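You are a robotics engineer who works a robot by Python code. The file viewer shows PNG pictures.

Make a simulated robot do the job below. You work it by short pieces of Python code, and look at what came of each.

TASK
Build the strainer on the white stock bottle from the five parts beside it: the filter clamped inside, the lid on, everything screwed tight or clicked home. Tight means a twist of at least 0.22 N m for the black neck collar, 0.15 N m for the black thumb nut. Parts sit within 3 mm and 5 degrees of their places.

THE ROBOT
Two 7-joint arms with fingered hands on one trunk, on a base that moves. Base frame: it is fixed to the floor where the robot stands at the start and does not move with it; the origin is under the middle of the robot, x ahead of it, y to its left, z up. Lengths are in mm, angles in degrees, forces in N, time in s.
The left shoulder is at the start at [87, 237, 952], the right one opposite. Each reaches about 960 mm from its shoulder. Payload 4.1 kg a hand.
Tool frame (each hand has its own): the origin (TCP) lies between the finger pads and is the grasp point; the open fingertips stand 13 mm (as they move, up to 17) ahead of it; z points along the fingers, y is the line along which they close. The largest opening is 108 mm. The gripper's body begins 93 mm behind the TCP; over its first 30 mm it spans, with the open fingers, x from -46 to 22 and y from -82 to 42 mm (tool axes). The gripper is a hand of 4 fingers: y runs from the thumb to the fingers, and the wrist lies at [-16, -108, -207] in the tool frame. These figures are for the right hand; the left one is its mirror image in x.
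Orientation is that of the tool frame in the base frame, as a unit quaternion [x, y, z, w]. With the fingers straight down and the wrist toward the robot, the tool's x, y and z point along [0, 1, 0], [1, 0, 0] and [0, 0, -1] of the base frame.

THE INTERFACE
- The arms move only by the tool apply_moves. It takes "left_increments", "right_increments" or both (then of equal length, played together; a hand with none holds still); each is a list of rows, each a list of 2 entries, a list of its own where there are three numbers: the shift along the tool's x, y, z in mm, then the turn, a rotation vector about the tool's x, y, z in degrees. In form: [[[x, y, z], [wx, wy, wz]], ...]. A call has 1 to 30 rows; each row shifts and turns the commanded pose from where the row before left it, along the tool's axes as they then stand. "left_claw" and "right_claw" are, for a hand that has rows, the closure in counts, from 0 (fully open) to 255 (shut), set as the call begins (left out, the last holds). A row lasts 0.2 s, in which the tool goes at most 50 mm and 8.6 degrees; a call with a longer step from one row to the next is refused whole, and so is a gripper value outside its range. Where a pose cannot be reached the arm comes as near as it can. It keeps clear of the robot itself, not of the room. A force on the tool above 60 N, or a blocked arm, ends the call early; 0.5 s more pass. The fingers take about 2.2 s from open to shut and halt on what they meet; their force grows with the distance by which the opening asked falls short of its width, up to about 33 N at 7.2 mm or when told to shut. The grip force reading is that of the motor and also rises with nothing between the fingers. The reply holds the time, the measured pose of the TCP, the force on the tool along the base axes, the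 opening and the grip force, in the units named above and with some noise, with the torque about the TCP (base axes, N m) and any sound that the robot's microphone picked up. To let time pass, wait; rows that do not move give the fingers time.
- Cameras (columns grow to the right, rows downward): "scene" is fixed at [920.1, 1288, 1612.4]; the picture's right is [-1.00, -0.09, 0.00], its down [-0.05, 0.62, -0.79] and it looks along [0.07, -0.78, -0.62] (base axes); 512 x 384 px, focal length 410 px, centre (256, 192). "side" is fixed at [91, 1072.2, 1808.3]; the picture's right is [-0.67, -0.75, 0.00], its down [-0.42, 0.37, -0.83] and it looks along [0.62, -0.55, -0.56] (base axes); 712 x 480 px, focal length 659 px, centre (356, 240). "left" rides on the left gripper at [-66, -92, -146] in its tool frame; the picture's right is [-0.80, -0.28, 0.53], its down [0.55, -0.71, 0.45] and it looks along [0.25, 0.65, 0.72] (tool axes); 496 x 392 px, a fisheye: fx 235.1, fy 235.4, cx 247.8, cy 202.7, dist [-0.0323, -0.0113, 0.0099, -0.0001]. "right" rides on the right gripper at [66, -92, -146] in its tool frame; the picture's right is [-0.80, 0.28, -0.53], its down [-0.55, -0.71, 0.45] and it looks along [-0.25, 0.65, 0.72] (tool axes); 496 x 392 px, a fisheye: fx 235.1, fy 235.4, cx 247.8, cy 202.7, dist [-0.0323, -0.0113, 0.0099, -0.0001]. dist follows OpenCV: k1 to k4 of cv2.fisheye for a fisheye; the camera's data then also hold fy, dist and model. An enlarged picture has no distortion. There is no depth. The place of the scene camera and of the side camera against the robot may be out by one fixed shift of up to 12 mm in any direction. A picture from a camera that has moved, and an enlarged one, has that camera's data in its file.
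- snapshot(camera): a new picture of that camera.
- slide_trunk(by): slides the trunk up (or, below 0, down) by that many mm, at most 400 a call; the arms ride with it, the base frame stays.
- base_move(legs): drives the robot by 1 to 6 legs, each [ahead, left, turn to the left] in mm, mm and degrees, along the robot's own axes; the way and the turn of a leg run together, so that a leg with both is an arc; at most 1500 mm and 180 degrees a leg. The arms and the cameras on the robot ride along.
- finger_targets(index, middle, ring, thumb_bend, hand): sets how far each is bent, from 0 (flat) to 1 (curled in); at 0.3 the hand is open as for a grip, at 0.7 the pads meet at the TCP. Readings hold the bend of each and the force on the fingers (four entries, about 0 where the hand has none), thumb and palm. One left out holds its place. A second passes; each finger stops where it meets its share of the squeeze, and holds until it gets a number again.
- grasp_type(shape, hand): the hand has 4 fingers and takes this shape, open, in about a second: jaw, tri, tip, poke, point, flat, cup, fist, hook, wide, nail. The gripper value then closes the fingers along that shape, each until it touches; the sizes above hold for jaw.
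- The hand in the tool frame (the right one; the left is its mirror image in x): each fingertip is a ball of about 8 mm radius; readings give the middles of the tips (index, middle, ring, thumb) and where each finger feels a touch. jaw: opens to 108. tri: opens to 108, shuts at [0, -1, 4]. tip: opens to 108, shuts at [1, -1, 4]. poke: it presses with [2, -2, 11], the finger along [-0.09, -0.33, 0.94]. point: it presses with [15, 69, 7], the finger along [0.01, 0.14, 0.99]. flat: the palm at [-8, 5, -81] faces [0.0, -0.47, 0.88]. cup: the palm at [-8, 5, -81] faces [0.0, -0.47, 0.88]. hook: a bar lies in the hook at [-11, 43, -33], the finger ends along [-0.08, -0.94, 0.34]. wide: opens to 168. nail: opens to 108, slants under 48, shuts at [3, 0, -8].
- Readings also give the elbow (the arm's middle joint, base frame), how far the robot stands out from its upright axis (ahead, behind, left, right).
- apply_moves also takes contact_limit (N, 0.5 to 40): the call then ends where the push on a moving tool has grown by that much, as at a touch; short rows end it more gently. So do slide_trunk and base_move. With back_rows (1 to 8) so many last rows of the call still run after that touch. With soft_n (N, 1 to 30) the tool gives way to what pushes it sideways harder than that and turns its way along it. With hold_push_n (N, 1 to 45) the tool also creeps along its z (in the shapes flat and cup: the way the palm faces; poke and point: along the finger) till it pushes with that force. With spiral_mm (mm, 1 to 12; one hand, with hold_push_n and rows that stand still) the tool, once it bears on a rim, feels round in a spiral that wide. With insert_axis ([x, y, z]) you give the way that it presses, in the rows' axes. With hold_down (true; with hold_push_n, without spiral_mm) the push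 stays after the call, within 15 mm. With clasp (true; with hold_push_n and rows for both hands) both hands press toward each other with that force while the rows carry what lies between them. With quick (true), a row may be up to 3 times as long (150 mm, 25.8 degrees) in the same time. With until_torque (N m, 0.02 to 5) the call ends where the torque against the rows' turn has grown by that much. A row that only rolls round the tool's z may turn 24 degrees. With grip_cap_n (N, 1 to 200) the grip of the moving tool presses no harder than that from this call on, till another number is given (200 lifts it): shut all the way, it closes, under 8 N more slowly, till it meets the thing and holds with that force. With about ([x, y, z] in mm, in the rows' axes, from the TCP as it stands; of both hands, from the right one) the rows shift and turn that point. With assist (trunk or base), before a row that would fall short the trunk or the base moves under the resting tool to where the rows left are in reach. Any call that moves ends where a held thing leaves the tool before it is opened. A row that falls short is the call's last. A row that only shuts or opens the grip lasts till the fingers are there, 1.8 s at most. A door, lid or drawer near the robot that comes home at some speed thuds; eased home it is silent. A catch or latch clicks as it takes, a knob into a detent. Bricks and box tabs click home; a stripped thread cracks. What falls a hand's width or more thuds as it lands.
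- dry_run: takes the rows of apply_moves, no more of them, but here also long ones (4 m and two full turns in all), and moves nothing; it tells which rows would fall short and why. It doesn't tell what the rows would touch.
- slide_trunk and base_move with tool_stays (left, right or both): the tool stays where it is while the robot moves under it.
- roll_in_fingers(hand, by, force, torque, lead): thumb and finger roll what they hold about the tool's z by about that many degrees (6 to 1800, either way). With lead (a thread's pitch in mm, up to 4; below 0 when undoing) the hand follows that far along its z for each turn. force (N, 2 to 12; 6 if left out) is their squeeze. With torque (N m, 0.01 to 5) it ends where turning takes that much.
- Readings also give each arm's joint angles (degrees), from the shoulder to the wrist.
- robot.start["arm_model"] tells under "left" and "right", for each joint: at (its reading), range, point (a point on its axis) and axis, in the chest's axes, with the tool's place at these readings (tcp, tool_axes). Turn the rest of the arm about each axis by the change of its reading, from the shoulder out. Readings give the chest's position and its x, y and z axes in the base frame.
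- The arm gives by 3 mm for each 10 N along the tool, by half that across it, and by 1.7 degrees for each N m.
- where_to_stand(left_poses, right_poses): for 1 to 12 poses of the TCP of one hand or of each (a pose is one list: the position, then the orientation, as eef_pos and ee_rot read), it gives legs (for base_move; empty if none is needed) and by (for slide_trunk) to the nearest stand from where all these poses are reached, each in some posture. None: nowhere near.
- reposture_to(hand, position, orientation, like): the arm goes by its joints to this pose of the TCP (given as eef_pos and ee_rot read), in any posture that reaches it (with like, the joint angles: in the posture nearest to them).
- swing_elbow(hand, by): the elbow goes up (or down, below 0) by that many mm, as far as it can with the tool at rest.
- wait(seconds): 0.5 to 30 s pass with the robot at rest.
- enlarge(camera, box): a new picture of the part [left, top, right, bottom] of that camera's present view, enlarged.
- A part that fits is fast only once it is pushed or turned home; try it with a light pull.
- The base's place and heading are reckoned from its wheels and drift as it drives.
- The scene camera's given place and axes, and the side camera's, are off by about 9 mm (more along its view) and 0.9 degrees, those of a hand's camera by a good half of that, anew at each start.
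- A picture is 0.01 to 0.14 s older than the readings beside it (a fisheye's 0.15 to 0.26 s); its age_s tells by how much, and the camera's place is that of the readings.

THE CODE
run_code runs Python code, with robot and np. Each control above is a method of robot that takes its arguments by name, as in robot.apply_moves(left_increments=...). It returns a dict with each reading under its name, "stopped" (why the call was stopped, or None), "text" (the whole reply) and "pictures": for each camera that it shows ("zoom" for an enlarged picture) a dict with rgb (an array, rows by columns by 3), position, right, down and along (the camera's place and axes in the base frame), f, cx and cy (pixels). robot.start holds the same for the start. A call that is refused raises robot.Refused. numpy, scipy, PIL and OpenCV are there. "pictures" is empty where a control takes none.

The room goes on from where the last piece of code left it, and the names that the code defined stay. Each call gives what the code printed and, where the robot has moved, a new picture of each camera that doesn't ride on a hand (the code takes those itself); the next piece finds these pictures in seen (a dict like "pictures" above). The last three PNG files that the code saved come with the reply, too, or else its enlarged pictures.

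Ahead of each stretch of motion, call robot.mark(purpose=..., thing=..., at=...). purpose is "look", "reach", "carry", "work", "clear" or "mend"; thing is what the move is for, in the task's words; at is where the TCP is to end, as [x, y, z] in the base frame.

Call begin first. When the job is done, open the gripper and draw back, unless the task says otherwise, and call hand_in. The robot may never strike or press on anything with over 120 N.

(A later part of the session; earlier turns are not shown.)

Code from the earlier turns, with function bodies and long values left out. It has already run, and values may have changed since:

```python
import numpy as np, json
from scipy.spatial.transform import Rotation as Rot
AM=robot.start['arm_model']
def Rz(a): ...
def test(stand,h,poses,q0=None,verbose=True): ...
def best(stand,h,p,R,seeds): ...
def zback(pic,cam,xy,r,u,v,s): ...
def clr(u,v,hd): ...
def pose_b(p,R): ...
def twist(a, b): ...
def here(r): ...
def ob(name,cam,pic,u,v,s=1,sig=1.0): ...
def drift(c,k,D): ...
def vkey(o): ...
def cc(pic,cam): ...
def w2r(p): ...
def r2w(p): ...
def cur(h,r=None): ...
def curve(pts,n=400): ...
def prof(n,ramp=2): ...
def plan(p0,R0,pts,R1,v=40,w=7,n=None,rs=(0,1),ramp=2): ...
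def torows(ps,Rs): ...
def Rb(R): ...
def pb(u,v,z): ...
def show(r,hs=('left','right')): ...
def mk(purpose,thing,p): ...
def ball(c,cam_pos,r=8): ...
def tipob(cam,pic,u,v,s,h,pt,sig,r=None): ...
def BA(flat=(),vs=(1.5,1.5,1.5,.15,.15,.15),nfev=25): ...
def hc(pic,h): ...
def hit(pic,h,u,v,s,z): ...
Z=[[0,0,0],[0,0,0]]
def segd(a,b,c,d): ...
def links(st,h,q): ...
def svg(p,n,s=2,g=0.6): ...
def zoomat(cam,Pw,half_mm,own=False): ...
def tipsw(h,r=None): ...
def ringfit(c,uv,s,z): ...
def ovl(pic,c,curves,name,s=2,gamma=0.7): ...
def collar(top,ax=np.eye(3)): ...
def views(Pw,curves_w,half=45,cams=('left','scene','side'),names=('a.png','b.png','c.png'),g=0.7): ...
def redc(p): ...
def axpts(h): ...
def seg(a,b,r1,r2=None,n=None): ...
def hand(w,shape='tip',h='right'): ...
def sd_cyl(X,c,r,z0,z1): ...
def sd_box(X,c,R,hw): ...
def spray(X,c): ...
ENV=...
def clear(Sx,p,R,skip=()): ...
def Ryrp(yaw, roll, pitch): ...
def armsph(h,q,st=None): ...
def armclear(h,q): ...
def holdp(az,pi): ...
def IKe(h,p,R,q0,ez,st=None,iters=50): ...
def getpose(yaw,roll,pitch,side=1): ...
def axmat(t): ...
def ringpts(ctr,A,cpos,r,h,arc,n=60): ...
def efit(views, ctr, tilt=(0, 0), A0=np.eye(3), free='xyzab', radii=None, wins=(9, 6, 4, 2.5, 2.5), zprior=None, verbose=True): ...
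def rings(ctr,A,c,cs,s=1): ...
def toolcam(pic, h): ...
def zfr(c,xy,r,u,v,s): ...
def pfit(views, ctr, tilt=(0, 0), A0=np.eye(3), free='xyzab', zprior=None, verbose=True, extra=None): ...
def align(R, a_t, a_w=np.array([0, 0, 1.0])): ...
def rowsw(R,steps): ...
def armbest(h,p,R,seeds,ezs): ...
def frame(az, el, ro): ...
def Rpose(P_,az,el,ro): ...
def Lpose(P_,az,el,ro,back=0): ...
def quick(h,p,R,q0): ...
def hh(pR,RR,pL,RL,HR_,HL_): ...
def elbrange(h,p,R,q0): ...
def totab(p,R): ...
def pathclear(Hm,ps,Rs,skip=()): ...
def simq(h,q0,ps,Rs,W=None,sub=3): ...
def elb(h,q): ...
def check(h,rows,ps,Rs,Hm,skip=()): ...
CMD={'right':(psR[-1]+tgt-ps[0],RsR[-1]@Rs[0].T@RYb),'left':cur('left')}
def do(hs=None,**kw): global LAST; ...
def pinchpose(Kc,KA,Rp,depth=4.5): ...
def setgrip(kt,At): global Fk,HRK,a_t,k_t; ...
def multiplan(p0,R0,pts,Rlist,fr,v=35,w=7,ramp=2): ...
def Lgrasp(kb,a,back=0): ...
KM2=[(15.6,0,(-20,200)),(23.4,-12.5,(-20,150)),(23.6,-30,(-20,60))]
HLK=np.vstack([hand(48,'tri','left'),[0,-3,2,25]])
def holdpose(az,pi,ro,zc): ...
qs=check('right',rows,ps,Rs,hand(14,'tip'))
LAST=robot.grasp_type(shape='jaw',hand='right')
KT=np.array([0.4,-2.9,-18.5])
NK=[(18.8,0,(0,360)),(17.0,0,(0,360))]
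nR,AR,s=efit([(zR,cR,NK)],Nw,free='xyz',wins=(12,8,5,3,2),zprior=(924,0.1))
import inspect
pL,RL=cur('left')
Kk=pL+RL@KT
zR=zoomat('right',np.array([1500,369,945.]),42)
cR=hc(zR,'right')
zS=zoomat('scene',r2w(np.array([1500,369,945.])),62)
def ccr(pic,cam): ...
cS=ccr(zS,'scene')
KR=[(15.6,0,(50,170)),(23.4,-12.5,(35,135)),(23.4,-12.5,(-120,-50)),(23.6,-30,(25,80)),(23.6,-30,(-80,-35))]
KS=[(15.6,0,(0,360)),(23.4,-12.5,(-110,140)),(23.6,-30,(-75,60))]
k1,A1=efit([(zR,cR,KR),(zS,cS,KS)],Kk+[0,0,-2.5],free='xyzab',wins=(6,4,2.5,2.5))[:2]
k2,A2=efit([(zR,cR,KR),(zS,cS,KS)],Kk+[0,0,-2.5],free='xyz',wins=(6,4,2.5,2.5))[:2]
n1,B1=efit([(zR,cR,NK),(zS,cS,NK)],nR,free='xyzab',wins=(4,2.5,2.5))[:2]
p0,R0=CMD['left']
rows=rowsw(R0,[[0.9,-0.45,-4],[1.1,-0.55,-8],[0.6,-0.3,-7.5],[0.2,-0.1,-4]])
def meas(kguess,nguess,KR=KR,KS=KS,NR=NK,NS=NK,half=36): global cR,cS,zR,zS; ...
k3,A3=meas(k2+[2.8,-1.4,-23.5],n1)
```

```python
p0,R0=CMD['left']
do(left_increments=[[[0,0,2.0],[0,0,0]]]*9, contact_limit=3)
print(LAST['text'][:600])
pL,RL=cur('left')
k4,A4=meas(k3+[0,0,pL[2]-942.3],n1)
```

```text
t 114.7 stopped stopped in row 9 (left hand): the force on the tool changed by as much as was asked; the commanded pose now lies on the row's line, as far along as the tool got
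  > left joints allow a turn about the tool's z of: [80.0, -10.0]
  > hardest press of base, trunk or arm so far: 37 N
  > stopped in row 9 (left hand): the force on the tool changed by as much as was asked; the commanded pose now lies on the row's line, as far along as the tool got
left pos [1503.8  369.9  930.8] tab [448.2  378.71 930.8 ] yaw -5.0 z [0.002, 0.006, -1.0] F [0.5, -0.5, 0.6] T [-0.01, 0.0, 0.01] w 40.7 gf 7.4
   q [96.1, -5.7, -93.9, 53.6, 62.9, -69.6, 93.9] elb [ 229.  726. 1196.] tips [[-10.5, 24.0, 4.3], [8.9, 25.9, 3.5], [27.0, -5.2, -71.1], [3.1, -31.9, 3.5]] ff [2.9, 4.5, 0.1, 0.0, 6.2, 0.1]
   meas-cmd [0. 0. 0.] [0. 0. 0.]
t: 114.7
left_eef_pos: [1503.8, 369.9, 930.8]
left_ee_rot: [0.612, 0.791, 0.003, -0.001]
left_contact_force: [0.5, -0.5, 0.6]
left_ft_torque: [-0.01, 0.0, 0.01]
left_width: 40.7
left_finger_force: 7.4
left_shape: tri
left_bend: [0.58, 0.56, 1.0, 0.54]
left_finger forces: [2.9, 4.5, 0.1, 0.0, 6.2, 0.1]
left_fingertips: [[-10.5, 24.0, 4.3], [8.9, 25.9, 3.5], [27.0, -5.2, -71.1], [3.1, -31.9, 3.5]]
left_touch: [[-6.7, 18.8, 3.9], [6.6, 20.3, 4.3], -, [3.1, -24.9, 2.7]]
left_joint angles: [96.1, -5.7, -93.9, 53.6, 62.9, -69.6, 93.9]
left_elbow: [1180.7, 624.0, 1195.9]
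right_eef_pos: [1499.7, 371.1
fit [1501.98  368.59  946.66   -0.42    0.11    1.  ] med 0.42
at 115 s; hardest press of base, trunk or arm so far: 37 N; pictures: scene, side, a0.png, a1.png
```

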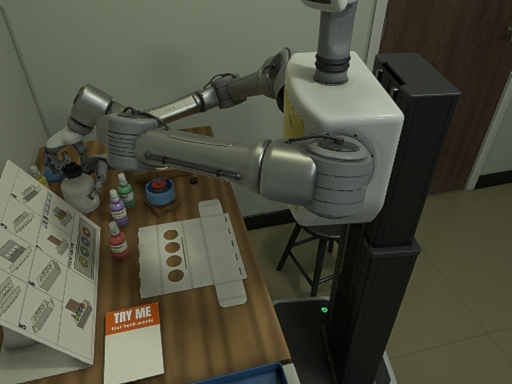

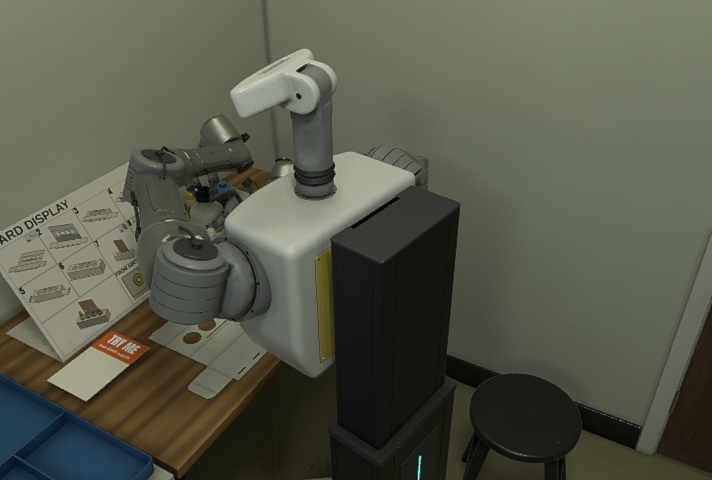

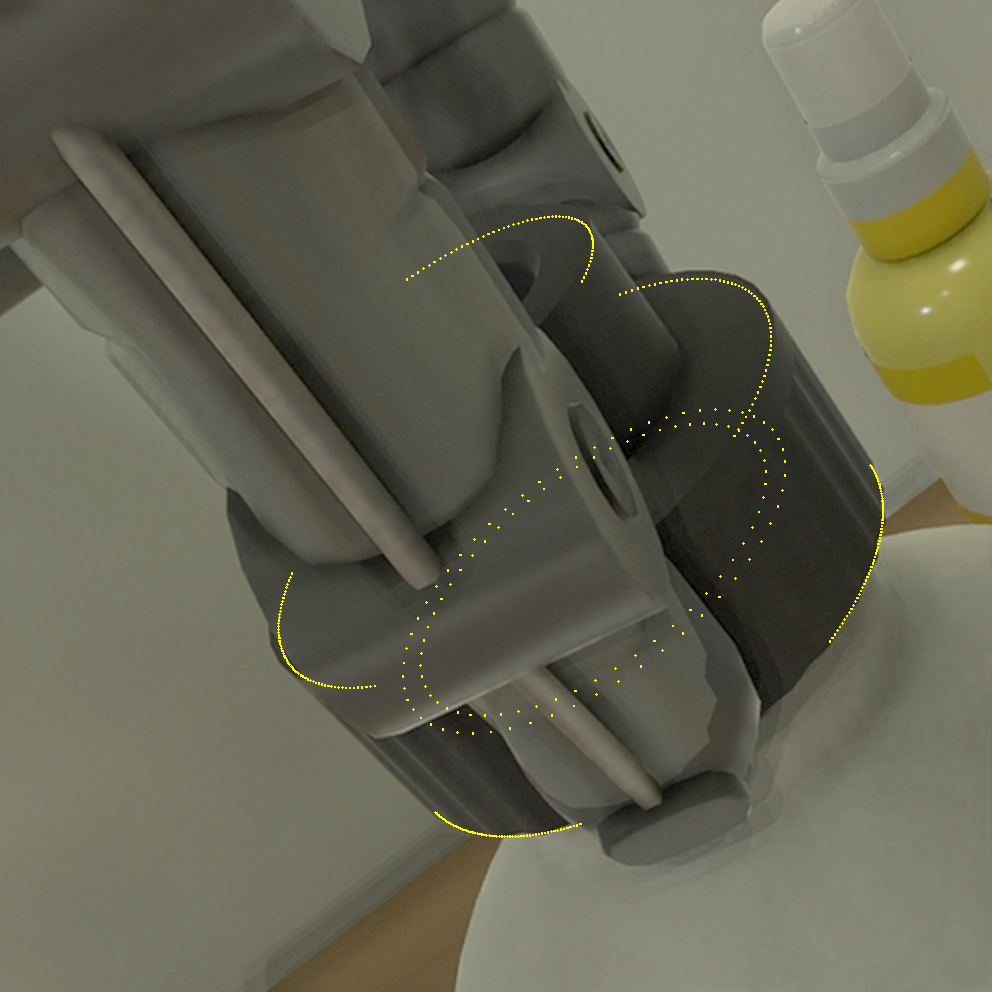

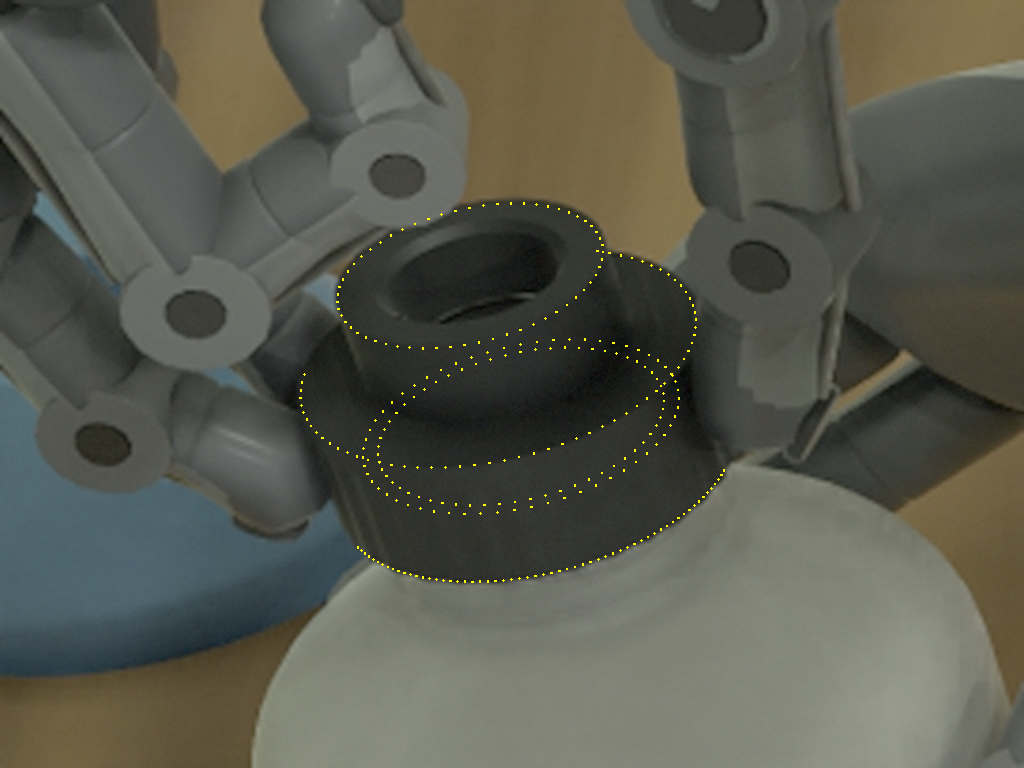

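```python
AB=np.array([1.0,-2.8,0])
def stroke(p0,R0,angs,ab=AB,dz=0):
    ps=[];Rs=[];p=p0.copy();R=R0.copy()
    for a in angs:
        c=p+R@ab; R=R@Rot.from_rotvec([0,0,np.radians(a)]).as_matrix(); p=c-R@ab+R@np.array([0,0,dz])
        ps.append(p.copy());Rs.append(R.copy())
    return ps,Rs
p0,R0=CMD['left']
ps,Rs=stroke(p0,R0,[8]*13)
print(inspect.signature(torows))
rows=torows(p0,R0,ps,Rs)
check('left',rows,ps,Rs,HLK,skip=('white','wb','WB'))
print(list(ENV.keys()))
qs=simq('left',np.array(LAST['left_joint angles']),ps,Rs)
print(np.round(np.array(qs),0))
print([j['range'] for j in AM['left']['joints']] if 'joints' in AM['left'] else AM['left'].keys())
```

```text
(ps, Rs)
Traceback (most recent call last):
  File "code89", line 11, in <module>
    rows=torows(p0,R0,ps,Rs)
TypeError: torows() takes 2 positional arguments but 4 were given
at 115 s; hardest press of base, trunk or arm so far: 37 N; pictures: none, as the robot has not moved
```

```python
ps=[p0]+ps; Rs=[R0]+Rs
rows=torows(ps,Rs)
print(len(rows),rows[0])
print(list(ENV.keys()))
check('left',rows,ps,Rs,HLK)
qs=simq('left',np.array(LAST['left_joint angles']),ps,Rs)
print(np.round(np.array(qs),0))
print(type(AM['left']), AM['left'].keys() if isinstance(AM['left'],dict) else AM['left'])
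```

```text
13 [[-0.3799527514297233, -0.16642250848362405, -7.56990979075905e-14], [1.493177380768053e-17, -1.5878698861699914e-17, 8.0]]
['wall', 'table', 'poster', 'white', 'yellow', 'mint', 'violet', 'berry', 'lid', 'cup', 'rack', 'tray', 'nut']
left 13 rows; hand {'poster': 40, 'white': -20} arm ('poster', 31) margin 5 q [ 85.  -9. -48.  29.  88. -70. -54.] elb [ 226.  727. 1153.] | left hand would fall short: row 12, 13 (row 12: the arm is stretched; short by 0.0 mm and 6.0 degrees; no clear posture reaches the last pose from here; it does with the base 100.0 mm ahead and 0.0 to the left; it does with the tool turned by [0.0, -30.0, 0.0] degrees about the base axes; with assist the robot looks for a place from which the rows are in reach)
[[ 96.  -3. -94.  58.  62. -65.  89.]
 [ 95.  -0. -94.  61.  61. -61.  83.]
 [ 95.   2. -94.  63.  62. -56.  76.]
 [ 94.   3. -93.  64.  63. -51.  68.]
 [ 94.   5. -93.  64.  66. -47.  58.]
 [ 93.   5. -92.  63.  71. -43.  47.]
 [ 93.   5. -90.  62.  78. -41.  33.]
 [ 92.   5. -87.  59.  85. -41.  17.]
 [ 91.   4. -82.  54.  93. -44.   0.]
 [ 90.   1. -77.  47.  99. -48. -16.]
 [ 90.  -3. -71.  36. 104. -55. -34.]
 [ 95. -16. -51.   7.  99. -67. -59.]
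 [ 85.  -9. -48.  29.  88. -70. -54.]]
<class 'dict'> dict_keys(['at', 'range', 'point', 'axis', 'slides', 'tcp', 'tool_axes'])
at 115 s; hardest press of base, trunk or arm so far: 37 N; pictures: scene, side
```

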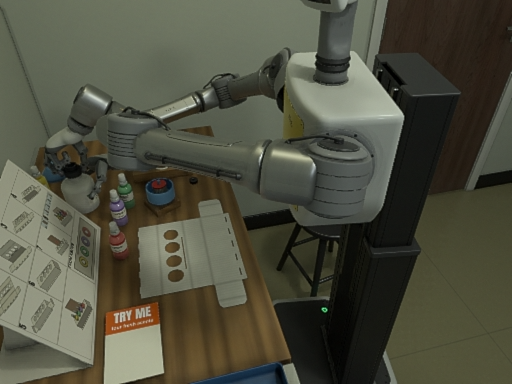

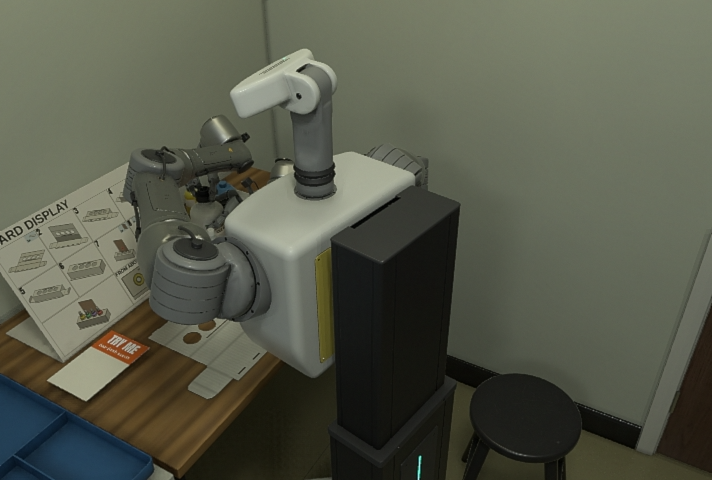

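```python
p0,R0=CMD['left']
mk('work','black neck collar',p0)
rows=[[[0,0,0],[0,0,a]] for a in (8,14,16,16,14,10)]
do(left_increments=rows,about=list(AB),hold_push_n=3,until_torque=0.3)
print(LAST['text'])
```

```text
t 116.4 stopped None
  > left joints allow a turn about the tool's z of: [0.0, -90.0]
  > hardest press of base, trunk or arm so far: 37 N
left pos [1501.2  366.2  928.1] tab [444.52 376.09 928.1 ] yaw -83.0 z [-0.004, -0.001, -1.0] F [-1.7, 0.1, 2.0] T [0.0, 0.01, 0.01] w 41.1 gf 7.1
   q [89.5, 1.6, -76.6, 48.7, 95.9, -47.9, -12.8] elb [ 262.  774. 1179.] tips [[-10.5, 24.0, 4.3], [8.9, 25.9, 3.5], [27.0, -5.2, -71.1], [3.1, -31.9, 3.5]] ff [2.9, 4.1, 0.1, 0.0, 7.1, 0.1]
   meas-cmd [0. 0. 0.] [0. 0. 0.]
t: 116.4
left_eef_pos: [1501.2, 366.2, 928.1]
left_ee_rot: [0.973, 0.229, -0.002, 0.0]
left_contact_force: [-1.7, 0.1, 2.0]
left_ft_torque: [0.0, 0.01, 0.01]
left_width: 41.1
left_finger_force: 7.1
left_shape: tri
left_bend: [0.58, 0.57, 1.0, 0.54]
left_finger forces: [2.9, 4.1, 0.1, 0.0, 7.1, 0.1]
left_fingertips: [[-10.5, 24.0, 4.3], [8.9, 25.9, 3.5], [27.0, -5.2, -71.1], [3.1, -31.9, 3.5]]
left_touch: [[-7.3, 19.4, 3.5], [7.8, 21.8, 3.9], -, [2.9, -26.6, 3.4]]
left_joint angles: [89.5, 1.6, -76.6, 48.7, 95.9, -47.9, -12.8]
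left_elbow: [1196.0, 679.8, 1179.3]
right_eef_pos: [1499.9, 371.0, 856.0]
right_ee_rot: [0.738, 0.446, 0.415, -0.29]
right_contact_force: [1.3, 0.3, 0.0]
right_ft_torque: [0.02, -0.01, -0.03]
right_width: 84.9
right_finger_force: 12.0
right_shape: jaw
right_bend: [0.38, 0.37, 0.39, 0.4]
right_finger forces: [5.3, 3.7, 2.7, 0.0, 10.3, 0.0]
right_fingertips: [[8.8, 49.4, 5.0], [-10.6, 52.2, 3.8], [-27.9, 50.8, 0.2], [-5.5, -48.1, 3.0]]
right_touch: [[9.7, 44.2, 4.0], [-10.2, 46.4, 4.2], [-26.6, 45.6, 1.9], [-5.2, -41.8, 3.5]]
right_joint angles: [27.4, 57.8, -36.3, 96.7, -153.3, 27.5, -66.1]
right_elbow: [1091.9, 10.2, 1021.5]
left joints allow a turn about the tool's z of: [0.0, -90.0]
trunk travel left (down, up): [-702.0, 238.0]
robot x, y, heading: [765.2, 498.5, 9.9]
stands out: [761.0, 289.0, 315.0, 624.0]
chest position: [770.0, 499.1, 1195.8]
chest axes: [[0.9856, 0.1689, -0.0042], [-0.1689, 0.9856, 0.0024], [0.0045, -0.0016, 1.0]]
hardest press of base, trunk or arm so far: 37 N
at 116 s; hardest press of base, trunk or arm so far: 37 N; pictures: scene, side
```

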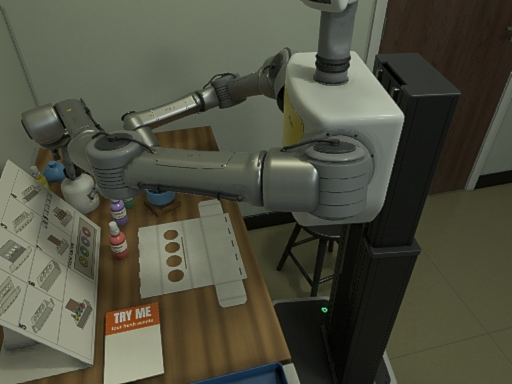

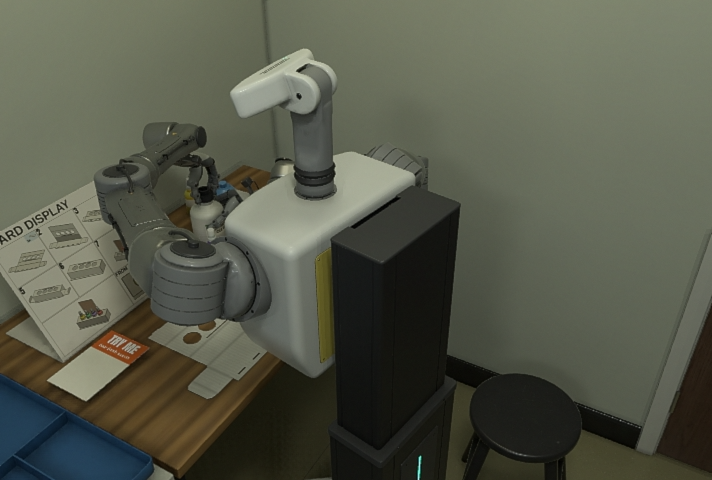

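```python
KR2=[(15.6,0,(0,360)),(23.4,-12.5,(-60,60)),(23.6,-30,(-60,60))]
def measR(kguess,KRx=KR2,name='a0.png',free='xyzab'):
    global zR,cR
    zR=zoomat('right',kguess-[0,0,15],36); cR=hc(zR,'right')
    k1,A1=efit([(zR,cR,KRx)],kguess,free=free,wins=(8,6,4,2.5,2.5))[:2]
    ovl(zR,cR,rings(k1,A1,cR,KRx),name,2,0.6)
    return k1,A1
k5,A5=measR(k4-[0,0,1.5])
k5b,_=measR(k4-[0,0,1.5],free='z',name='a1.png')
zD=zoomat('side',r2w(k4-[0,0,15]),70); svg(zD,'a2.png',1,0.6)
print(CMD['left'][0], cur('left')[0])
```

```text
fit [1503.26  368.13  945.68   -0.54    1.19    1.  ] med 0.23
fit [1501.98  368.59  946.31    0.      0.      1.  ] med 0.14
[1501.2  366.2  928.1] [1501.2  366.2  928.1]
at 116 s; hardest press of base, trunk or arm so far: 37 N; pictures: a0.png, a1.png, a2.png
```

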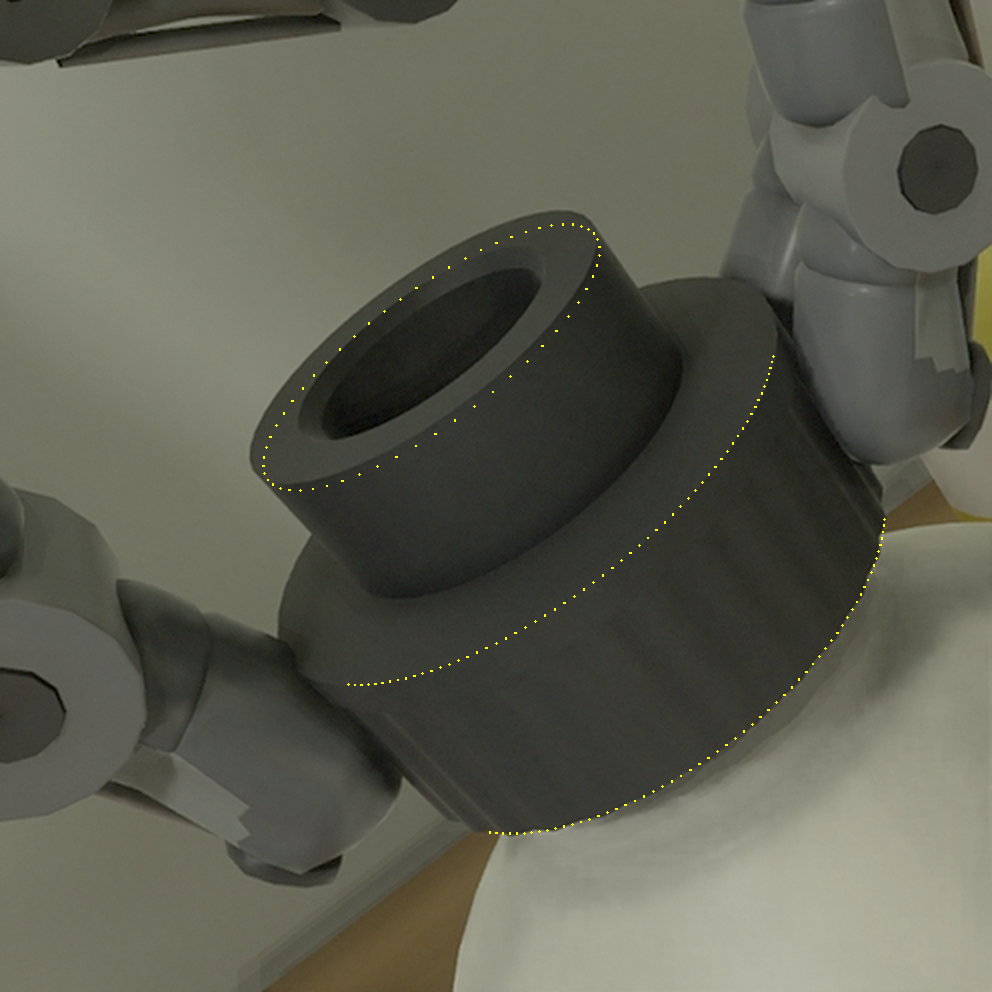

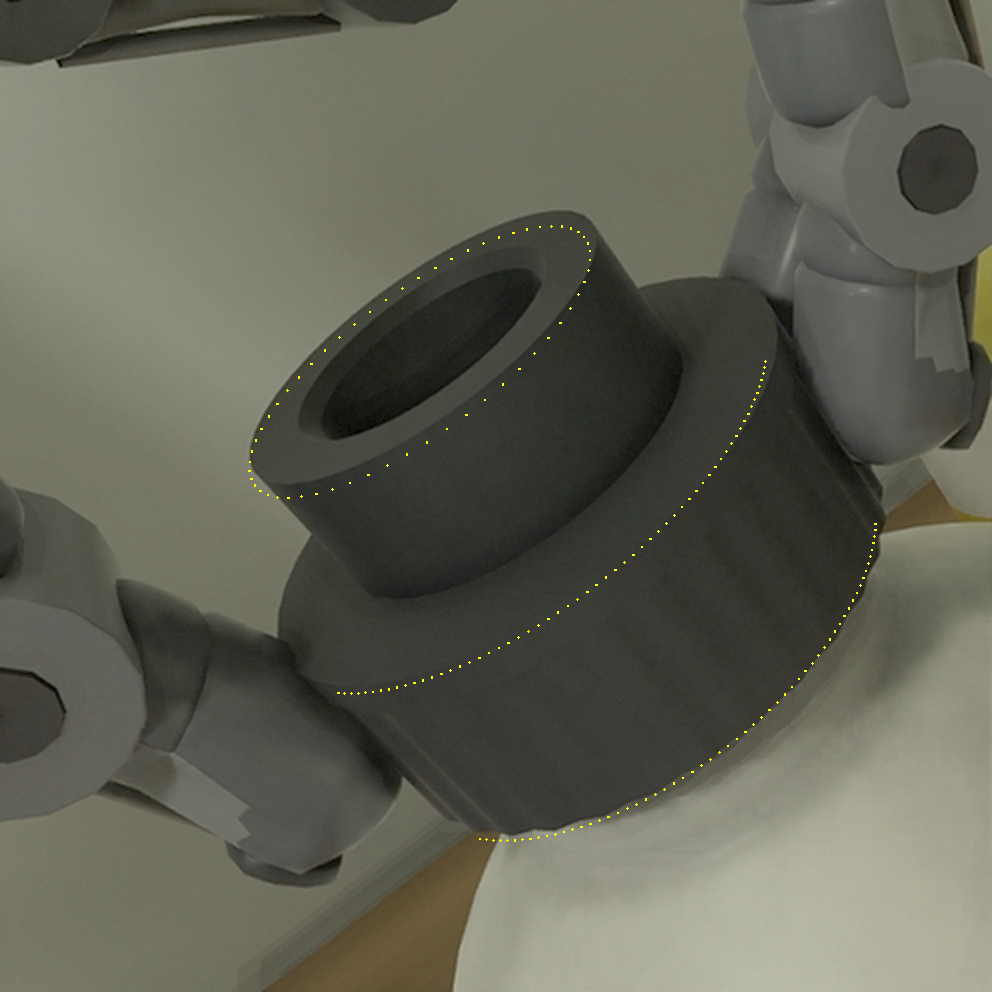

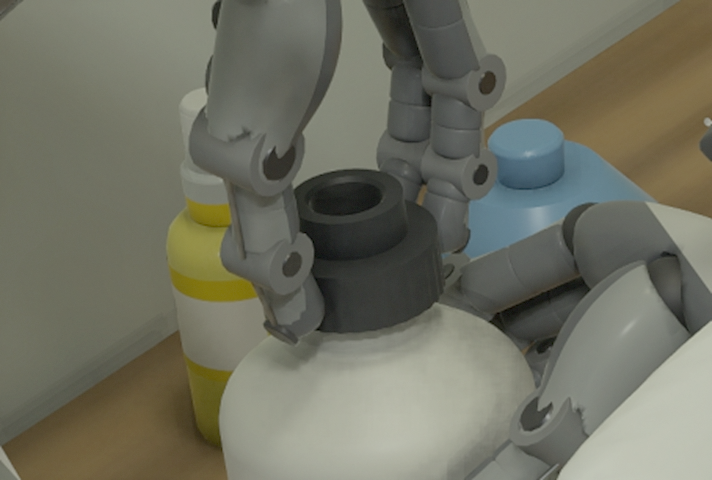

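```python
print(AM['left']['range'])
def back(total,dz,claw=124):
    fr=np.array([10,18,22,20,12.]); fr=fr/fr.sum()
    rows=[Z]+[[[0,0,-dz*f],[0,0,-total*f]] for f in fr]
    return robot_do(left_increments=rows,left_claw=claw,about=list(AB))
def brief(h='left'):
    r=LAST; p,R=cur(h)
    print('t',r['t'],h,np.round(p,1),'tab',np.round(totab(p,R)[0],1) if False else '', 'F',r[h+'_contact_force'],'T',r[h+'_ft_torque'],'w',r[h+'_width'],'gf',r[h+'_finger_force'],'stop',r['stopped'])
robot_do=do
back(82,2.0)
rows=[Z]+[[[0,0,0],[0,0,a]] for a in (10,16,16,16,14,10)]
do(left_increments=rows,left_claw=255,grip_cap_n=10,about=list(AB),hold_push_n=2,until_torque=0.3)
print('R',LAST['right_contact_force'],LAST['right_ft_torque'])
k6,_=measR(k4-[0,0,1.],free='xyz',name='a1.png')
```

```text
[[-66.0, 170.0], [-23.0, 147.0], [-147.0, 147.0], [2.0, 144.0], [-164.0, 164.0], [-115.0, 115.0], [-172.0, 172.0]]
t 119.1 stopped None
  > left joints allow a turn about the tool's z of: [90.0, -10.0]
  > hardest press of base, trunk or arm so far: 37 N
left pos [1504.6  370.   932.5] tab [448.99 378.54 932.5 ] yaw -0.9 z [-0.002, 0.001, -1.0] F [1.1, -0.1, -0.5] T [0.0, 0.01, 0.0] w 55.6 gf 0.0
   q [95.8, -7.4, -92.2, 50.6, 62.6, -72.6, 95.3] elb [ 222.  720. 1192.] tips [[-10.1, 34.5, 4.3], [9.3, 34.5, 4.6], [26.8, -8.0, -60.0], [3.2, -35.9, 3.0]] ff [0.1, 0.0, 0.0, 0.0, 0.0, 0.0]
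   meas-cmd [0. 0. 0.] [0. 0. 0.]
t 122.2 stopped None
  > left joints allow a turn about the tool's z of: [0.0, -90.0]
  > hardest press of base, trunk or arm so far: 37 N
left pos [1500.5  366.6  928.8] tab [443.99 376.7  928.8 ] yaw -83.0 z [0.001, 0.004, -1.0] F [-0.3, -0.1, 1.2] T [-0.01, 0.02, 0.02] w 38.6 gf 10.1
   q [89.3, 1.7, -75.8, 49.2, 94.6, -48.5, -12.2] elb [ 262.  778. 1179.] tips [[-9.5, 24.9, 4.1], [9.5, 25.6, 3.6], [27.4, -4.6, -71.4], [3.1, -32.1, 3.0]] ff [5.0, 5.4, 0.0, 0.1, 10.4, 0.0]
   meas-cmd [0. 0. 0.] [0. 0. 0.]
R [-0.5, -0.7, -0.5] [-0.03, -0.02, -0.03]
fit [1498.31  369.07  945.98    0.      0.      1.  ] med 0.25
at 122 s; hardest press of base, trunk or arm so far: 37 N; pictures: scene, side, a1.png
```

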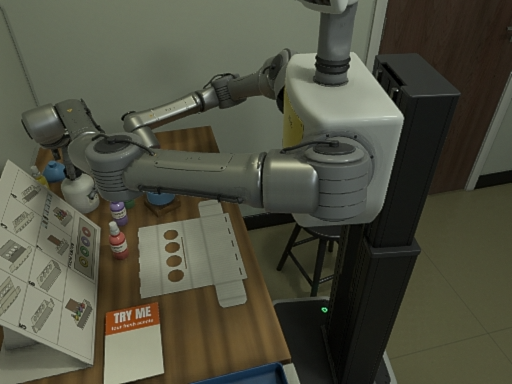

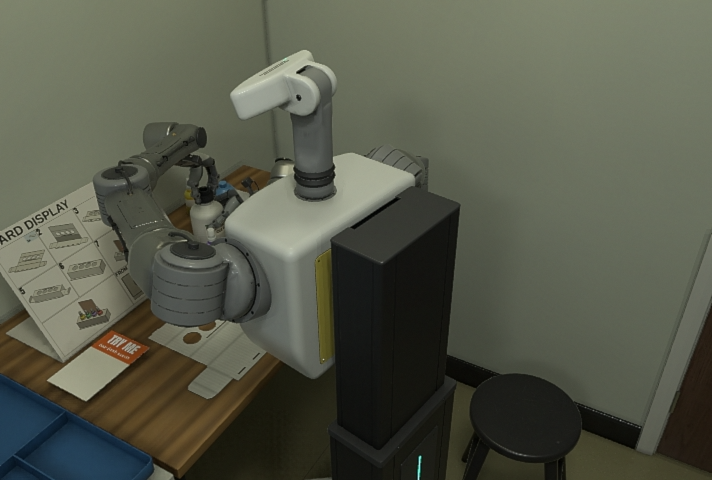

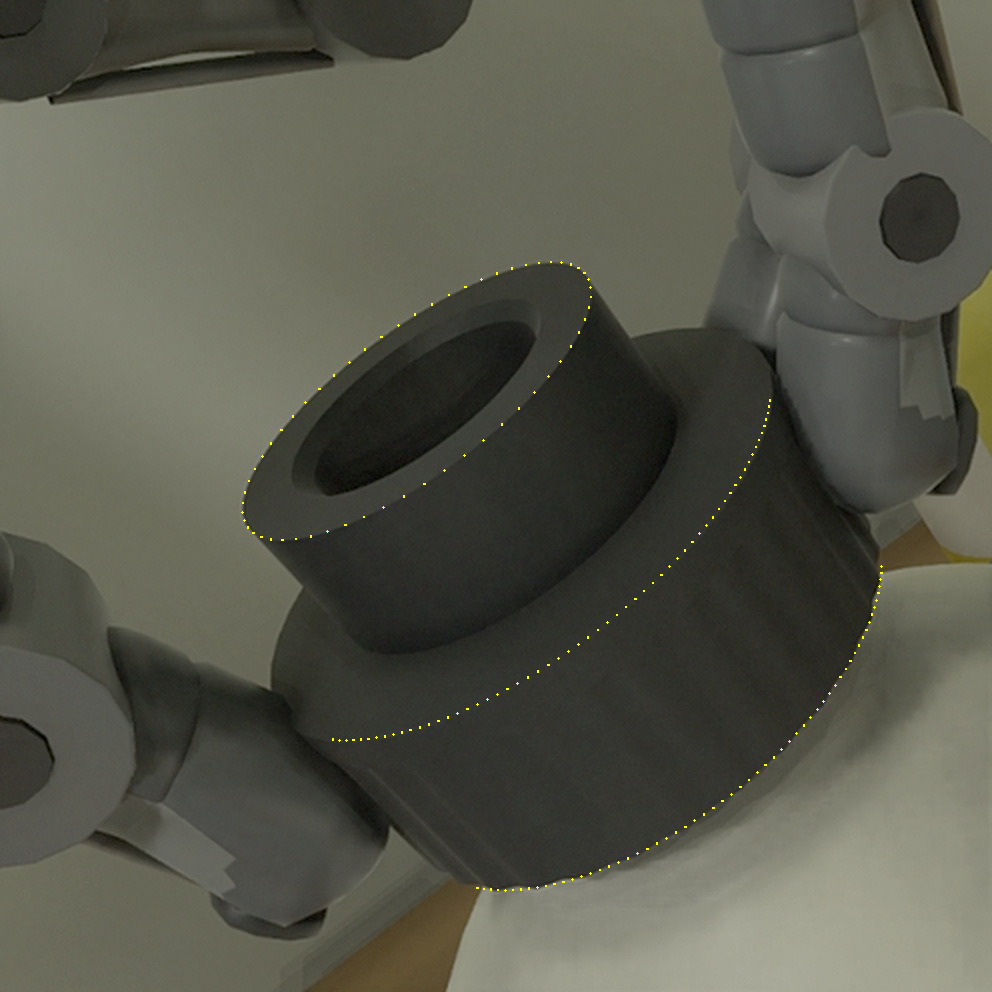

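```python
TOT=160
def cycle(ut=0.15,dz=1.5):
    global TOT
    back(82,dz)
    rows=[Z]+[[[0,0,0],[0,0,a]] for a in (10,16,16,16,14,10)]
    _,Ra=cur('left')
    do(left_increments=rows,left_claw=255,about=list(AB),hold_push_n=2,until_torque=ut)
    _,Rb_=cur('left'); a=np.degrees(Rot.from_matrix(Ra.T@Rb_).as_rotvec()[2]); TOT+=a
    print('   turned',round(a,1),'total',round(TOT),'R',LAST['right_contact_force'],LAST['right_ft_torque'])
    return LAST['stopped'] is not None or abs(LAST['left_ft_torque'][2])>0.1
for i in range(2):
    if cycle(): break
k6,_=measR(k4-[0,0,2.],free='xyz',name='a1.png')
```

```text
t 125.0 stopped None
  > left joints allow a turn about the tool's z of: [90.0, -10.0]
  > hardest press of base, trunk or arm so far: 37 N
left pos [1504.4  368.7  929.7] tab [448.37 377.38 929.7 ] yaw -0.9 z [-0.001, -0.002, -1.0] F [-0.2, -0.3, 0.2] T [0.0, 0.01, 0.0] w 55.5 gf 0.1
   q [96.1, -7.4, -93.3, 50.7, 63.5, -71.9, 95.8] elb [ 219.  717. 1198.] tips [[-8.7, 35.4, 5.3], [8.2, 36.2, 4.5], [27.4, -7.6, -60.3], [3.3, -36.2, 3.5]] ff [0.0, 0.0, 0.0, 0.0, 0.0, 0.0]
   meas-cmd [0. 0. 0.] [0. 0. 0.]
t 128.3 stopped None
  > left joints allow a turn about the tool's z of: [0.0, -90.0]
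  > hardest press of base, trunk or arm so far: 37 N
left pos [1502.   367.6  928.9] tab [445.74 377.15 928.9 ] yaw -82.8 z [0.0, 0.0, -1.0] F [0.4, -0.2, 1.5] T [-0.04, 0.01, 0.06] w 38.9 gf 9.8
   q [89.4, 1.9, -76.6, 49.4, 95.2, -47.7, -12.1] elb [ 262.  778. 1182.] tips [[-9.3, 24.7, 4.0], [9.5, 25.2, 4.1], [26.3, -4.5, -71.4], [2.8, -32.2, 2.9]] ff [4.8, 5.0, 0.0, 0.1, 9.1, 0.1]
   meas-cmd [0. 0. 0.] [0. 0. 0.]
   turned 81.9 total 242 R [-0.6, -0.3, -0.3] [-0.04, 0.0, -0.08]
t 130.9 stopped None
  > left joints allow a turn about the tool's z of: [90.0, -10.0]
  > hardest press of base, trunk or arm so far: 37 N
left pos [1502.7  367.5  929.7] tab [446.36 376.82 929.7 ] yaw -1.1 z [-0.002, -0.003, -1.0] F [-0.1, -0.7, 0.1] T [0.01, 0.05, -0.04] w 55.6 gf 0.1
   q [94.9, -7.7, -91.4, 50.2, 61.4, -72.5, 94.9] elb [ 223.  721. 1189.] tips [[-9.3, 36.5, 4.1], [10.4, 36.4, 5.2], [26.7, -7.4, -59.3], [3.3, -36.0, 3.6]] ff [0.1, 0.1, 0.0, 0.0, 0.1, 0.0]
   meas-cmd [0. 0. 0.] [0. 0. 0.]
t 134.2 stopped None
  > left joints allow a turn about the tool's z of: [0.0, -90.0]
  > hardest press of base, trunk or arm so far: 37 N
left pos [1501.2  366.   927.8] tab [444.45 375.91 927.8 ] yaw -82.7 z [0.003, 0.003, -1.0] F [-2.3, 2.0, 2.7] T [0.11, 0.03, 0.04] w 40.0 gf 10.2
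   q [88.9, 1.4, -75.7, 49.1, 93.7, -48.1, -11.7] elb [ 259.  775. 1181.] tips [[-9.1, 25.0, 4.3], [9.7, 25.6, 4.0], [26.4, -4.3, -70.7], [2.9, -30.8, 3.7]] ff [4.2, 4.8, 0.0, 0.0, 11.2, 0.0]
   meas-cmd [0. 0. 0.] [0. 0. 0.]
   turned 81.6 total 324 R [1.2, -1.6, 0.2] [0.01, 0.03, -0.06]
fit [1503.37  369.88  942.86    0.      0.      1.  ] med 0.14
at 134 s; hardest press of base, trunk or arm so far: 37 N; pictures: scene, side, a1.png
```

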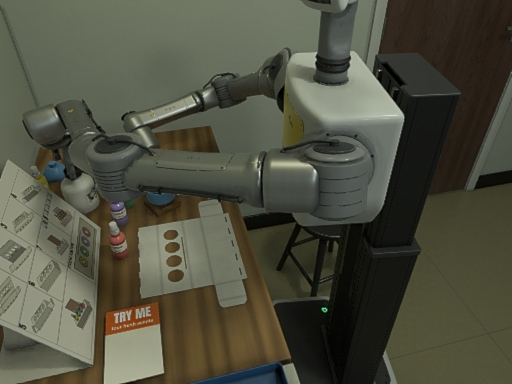

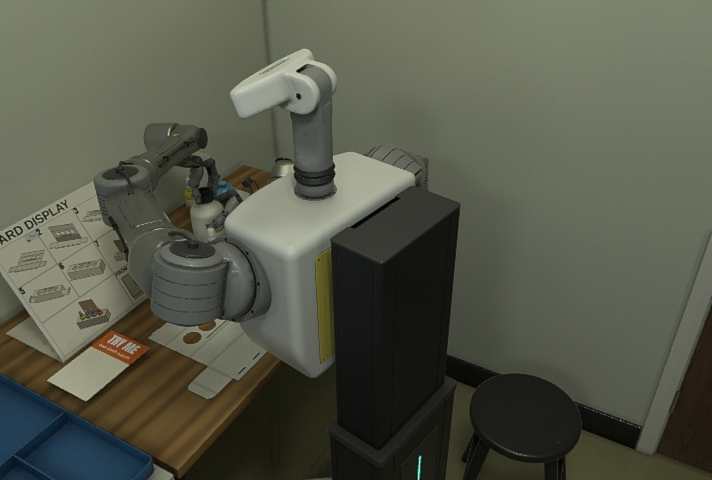

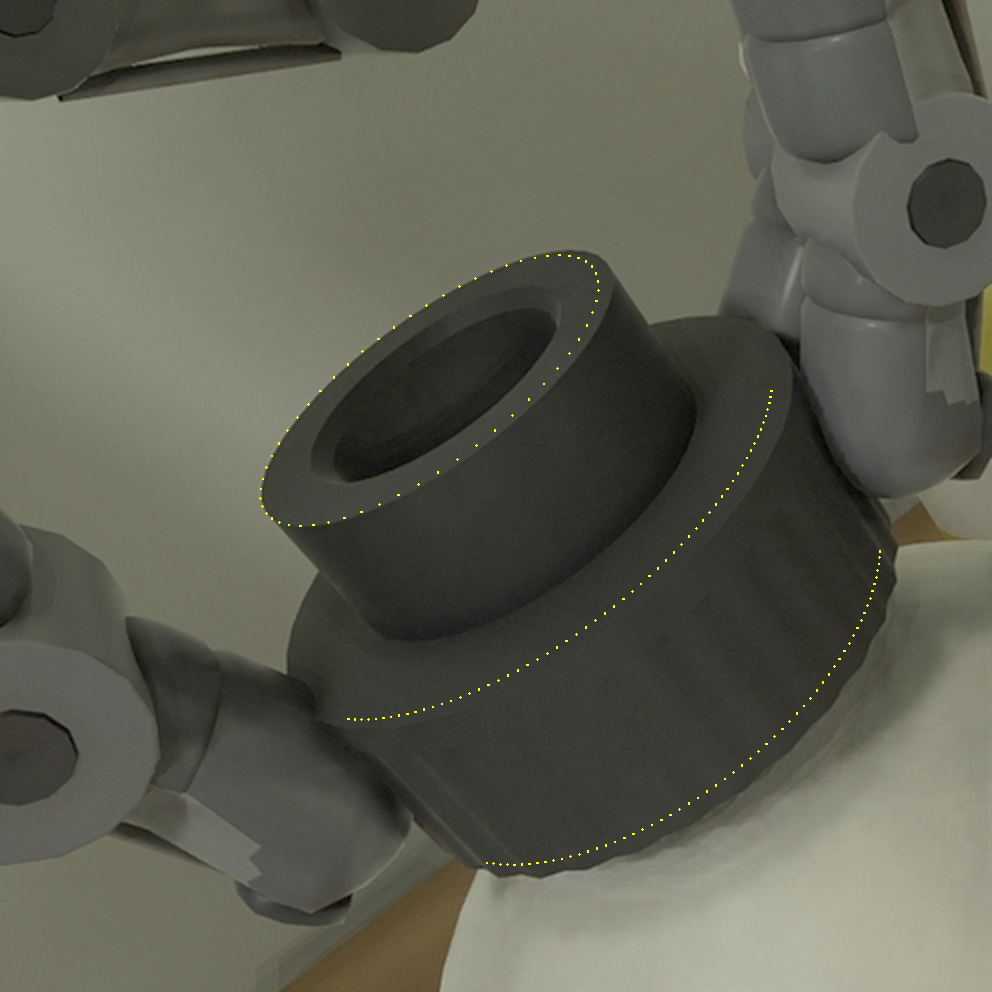

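```python
for i in range(2):
    if cycle(dz=1.0): break
k6,_=measR(np.array([1499,368.5,943.]),free='xyz',name='a1.png')
```

```text
t 137.6 stopped None
  > left joints allow a turn about the tool's z of: [80.0, -10.0]
  > hardest press of base, trunk or arm so far: 37 N
left pos [1502.8  366.4  928.9] tab [446.09 375.75 928.9 ] yaw -1.0 z [-0.003, 0.002, -1.0] F [0.5, 0.0, 0.0] T [0.04, 0.01, -0.02] w 55.0 gf 0.0
   q [96.5, -8.1, -94.2, 49.8, 64.7, -71.3, 95.4] elb [ 218.  713. 1197.] tips [[-10.5, 35.3, 3.8], [10.0, 36.9, 4.2], [27.1, -8.3, -60.1], [3.5, -34.7, 2.5]] ff [0.0, 0.1, 0.0, 0.1, 0.0, 0.0]
   meas-cmd [0. 0. 0.] [0. 0. 0.]
t 140.9 stopped None
  > left joints allow a turn about the tool's z of: [0.0, -90.0]
  > hardest press of base, trunk or arm so far: 37 N
left pos [1502.2  366.3  927.3] tab [445.49 375.85 927.3 ] yaw -82.7 z [-0.001, 0.004, -1.0] F [-2.8, 2.4, 2.2] T [0.07, 0.03, 0.05] w 38.9 gf 9.7
   q [89.6, 1.5, -77.0, 48.8, 95.5, -47.5, -12.1] elb [ 258.  773. 1180.] tips [[-8.9, 23.7, 3.6], [10.3, 27.5, 4.3], [26.7, -4.2, -71.6], [3.4, -30.7, 2.9]] ff [3.4, 4.1, 0.0, 0.0, 11.2, 0.1]
   meas-cmd [0. 0. 0.] [0. 0. 0.]
   turned 81.7 total 405 R [3.0, -3.0, -0.1] [0.03, 0.13, -0.03]
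t 144.1 stopped None
  > left joints allow a turn about the tool's z of: [80.0, -10.0]
  > hardest press of base, trunk or arm so far: 37 N
left pos [1503.8  366.6  927.2] tab [447.1 375.6 927.2] yaw -0.9 z [0.001, 0.002, -1.0] F [0.3, 0.5, -0.1] T [-0.01, 0.03, -0.04] w 55.3 gf 0.0
   q [96.1, -8.2, -93.4, 49.5, 63.6, -71.7, 95.4] elb [ 218.  715. 1192.] tips [[-10.1, 35.5, 4.2], [9.2, 34.8, 4.3], [26.4, -7.1, -59.0], [4.1, -35.9, 2.6]] ff [0.0, 0.1, 0.0, 0.0, 0.1, 0.1]
   meas-cmd [0. 0. 0.] [0. 0. 0.]
t 147.2 stopped None
  > left joints allow a turn about the tool's z of: [0.0, -90.0]
  > hardest press of base, trunk or arm so far: 37 N
left pos [1501.5  364.2  925.3] tab [444.13 374.11 925.3 ] yaw -82.8 z [0.001, 0.006, -1.0] F [-1.5, 2.0, 1.7] T [0.12, 0.09, 0.11] w 40.7 gf 10.3
   q [89.4, 1.2, -76.5, 48.6, 95.0, -47.9, -12.2] elb [ 258.  774. 1179.] tips [[-10.3, 25.2, 3.6], [8.9, 26.0, 3.9], [28.4, -4.4, -70.8], [2.9, -30.8, 2.8]] ff [3.4, 4.4, 0.0, 0.0, 11.2, 0.1]
   meas-cmd [0. 0. 0.] [0. 0. 0.]
   turned 81.9 total 487 R [2.2, -2.3, -0.9] [0.0, 0.07, -0.05]
fit [1496.78  366.78  944.93    0.      0.      1.  ] med 0.19
at 147 s; hardest press of base, trunk or arm so far: 37 N; pictures: scene, side, a1.png
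```

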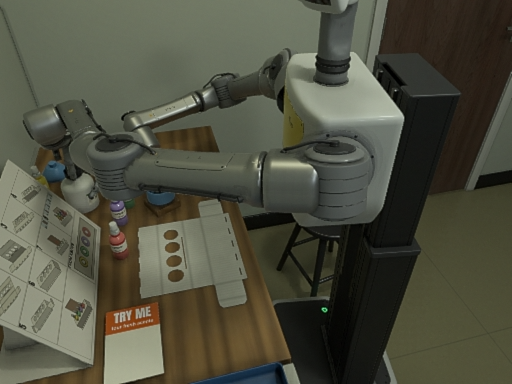

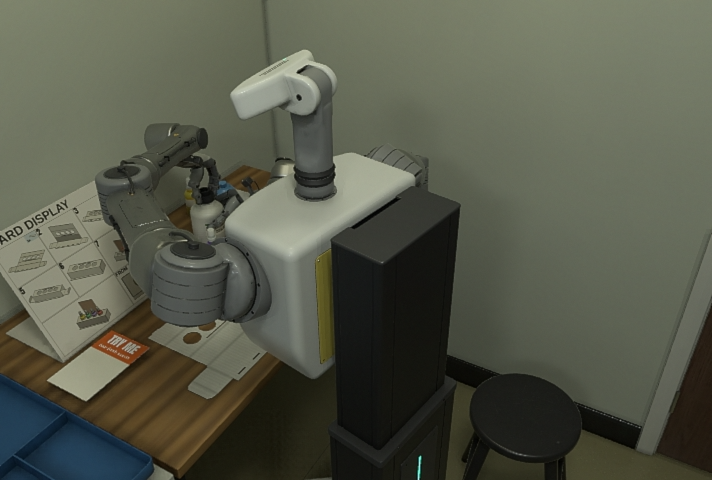

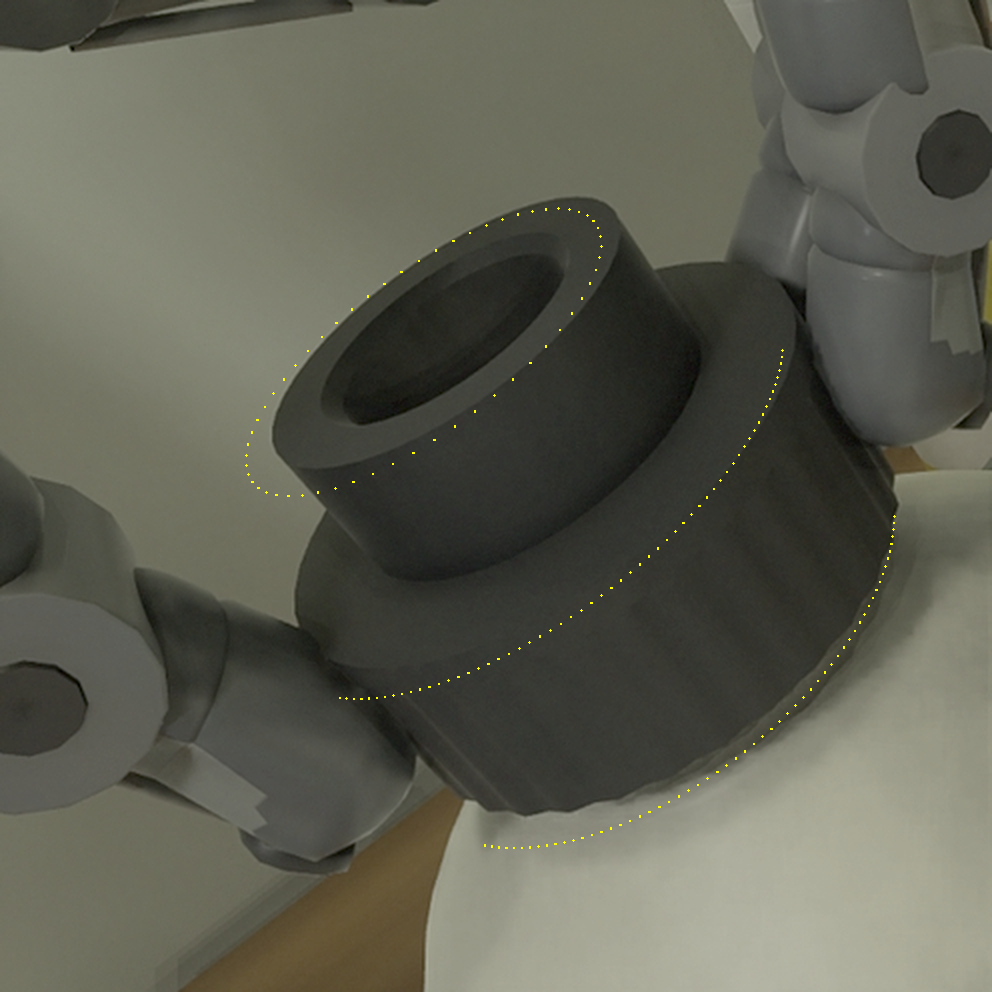

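```python
pL,RL=cur('left'); print('axis by arm',pL+RL@AB)
zD=zoomat('side',r2w(np.array([1502,367,900.])),110); svg(zD,'a2.png',1,0.6)
zD2=zoomat('side',r2w(np.array([1502,367,930.])),62); cD2=ccr(zD2,'side')
zR=zoomat('right',np.array([1502,367,928.]),40); cR=hc(zR,'right')
KD=[(15.6,0,(0,360)),(23.4,-12.5,(-30,100)),(23.6,-30,(-20,60))]
for g in ([1502,367,942.],[1503,366,941.5]):
    k7,A7=efit([(zR,cR,KR2),(zD2,cD2,KD)],np.array(g),free='xyzab',wins=(10,8,6,4,2.5,2.5))[:2]
ovl(zR,cR,rings(k7,A7,cR,KR2),'a0.png',2,0.6); ovl(zD2,cD2,rings(k7,A7,cD2,KD),'a1.png',1.5,0.6)
show(LAST,('right',))
```

```text
axis by arm [1501.13  367.15  925.32]
fit [1502.01  366.56  943.15    0.95   -0.43    1.  ] med 0.42
fit [1502.02  366.56  943.15    0.95   -0.44    1.  ] med 0.44
t 147.2 stopped None
  > left joints allow a turn about the tool's z of: [0.0, -90.0]
  > hardest press of base, trunk or arm so far: 37 N
right pos [1501.4  370.1  857.1] tab [446.01 379.7  857.1 ] yaw -45.2 z [0.353, 0.799, -0.486] F [2.2, -2.3, -0.9] T [0.0, 0.07, -0.05] w 85.9 gf 11.7
   q [27.6, 58.1, -36.3, 96.9, -152.9, 27.6, -66.0] elb [ -58.  178. 1020.] tips [[8.3, 51.3, 4.7], [-9.3, 52.9, 4.2], [-28.4, 51.4, -0.4], [-4.7, -46.2, 3.6]] ff [5.6, 4.3, 2.8, 0.0, 10.0, 0.0]
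at 147 s; hardest press of base, trunk or arm so far: 37 N; pictures: a2.png, a0.png, a1.png
```

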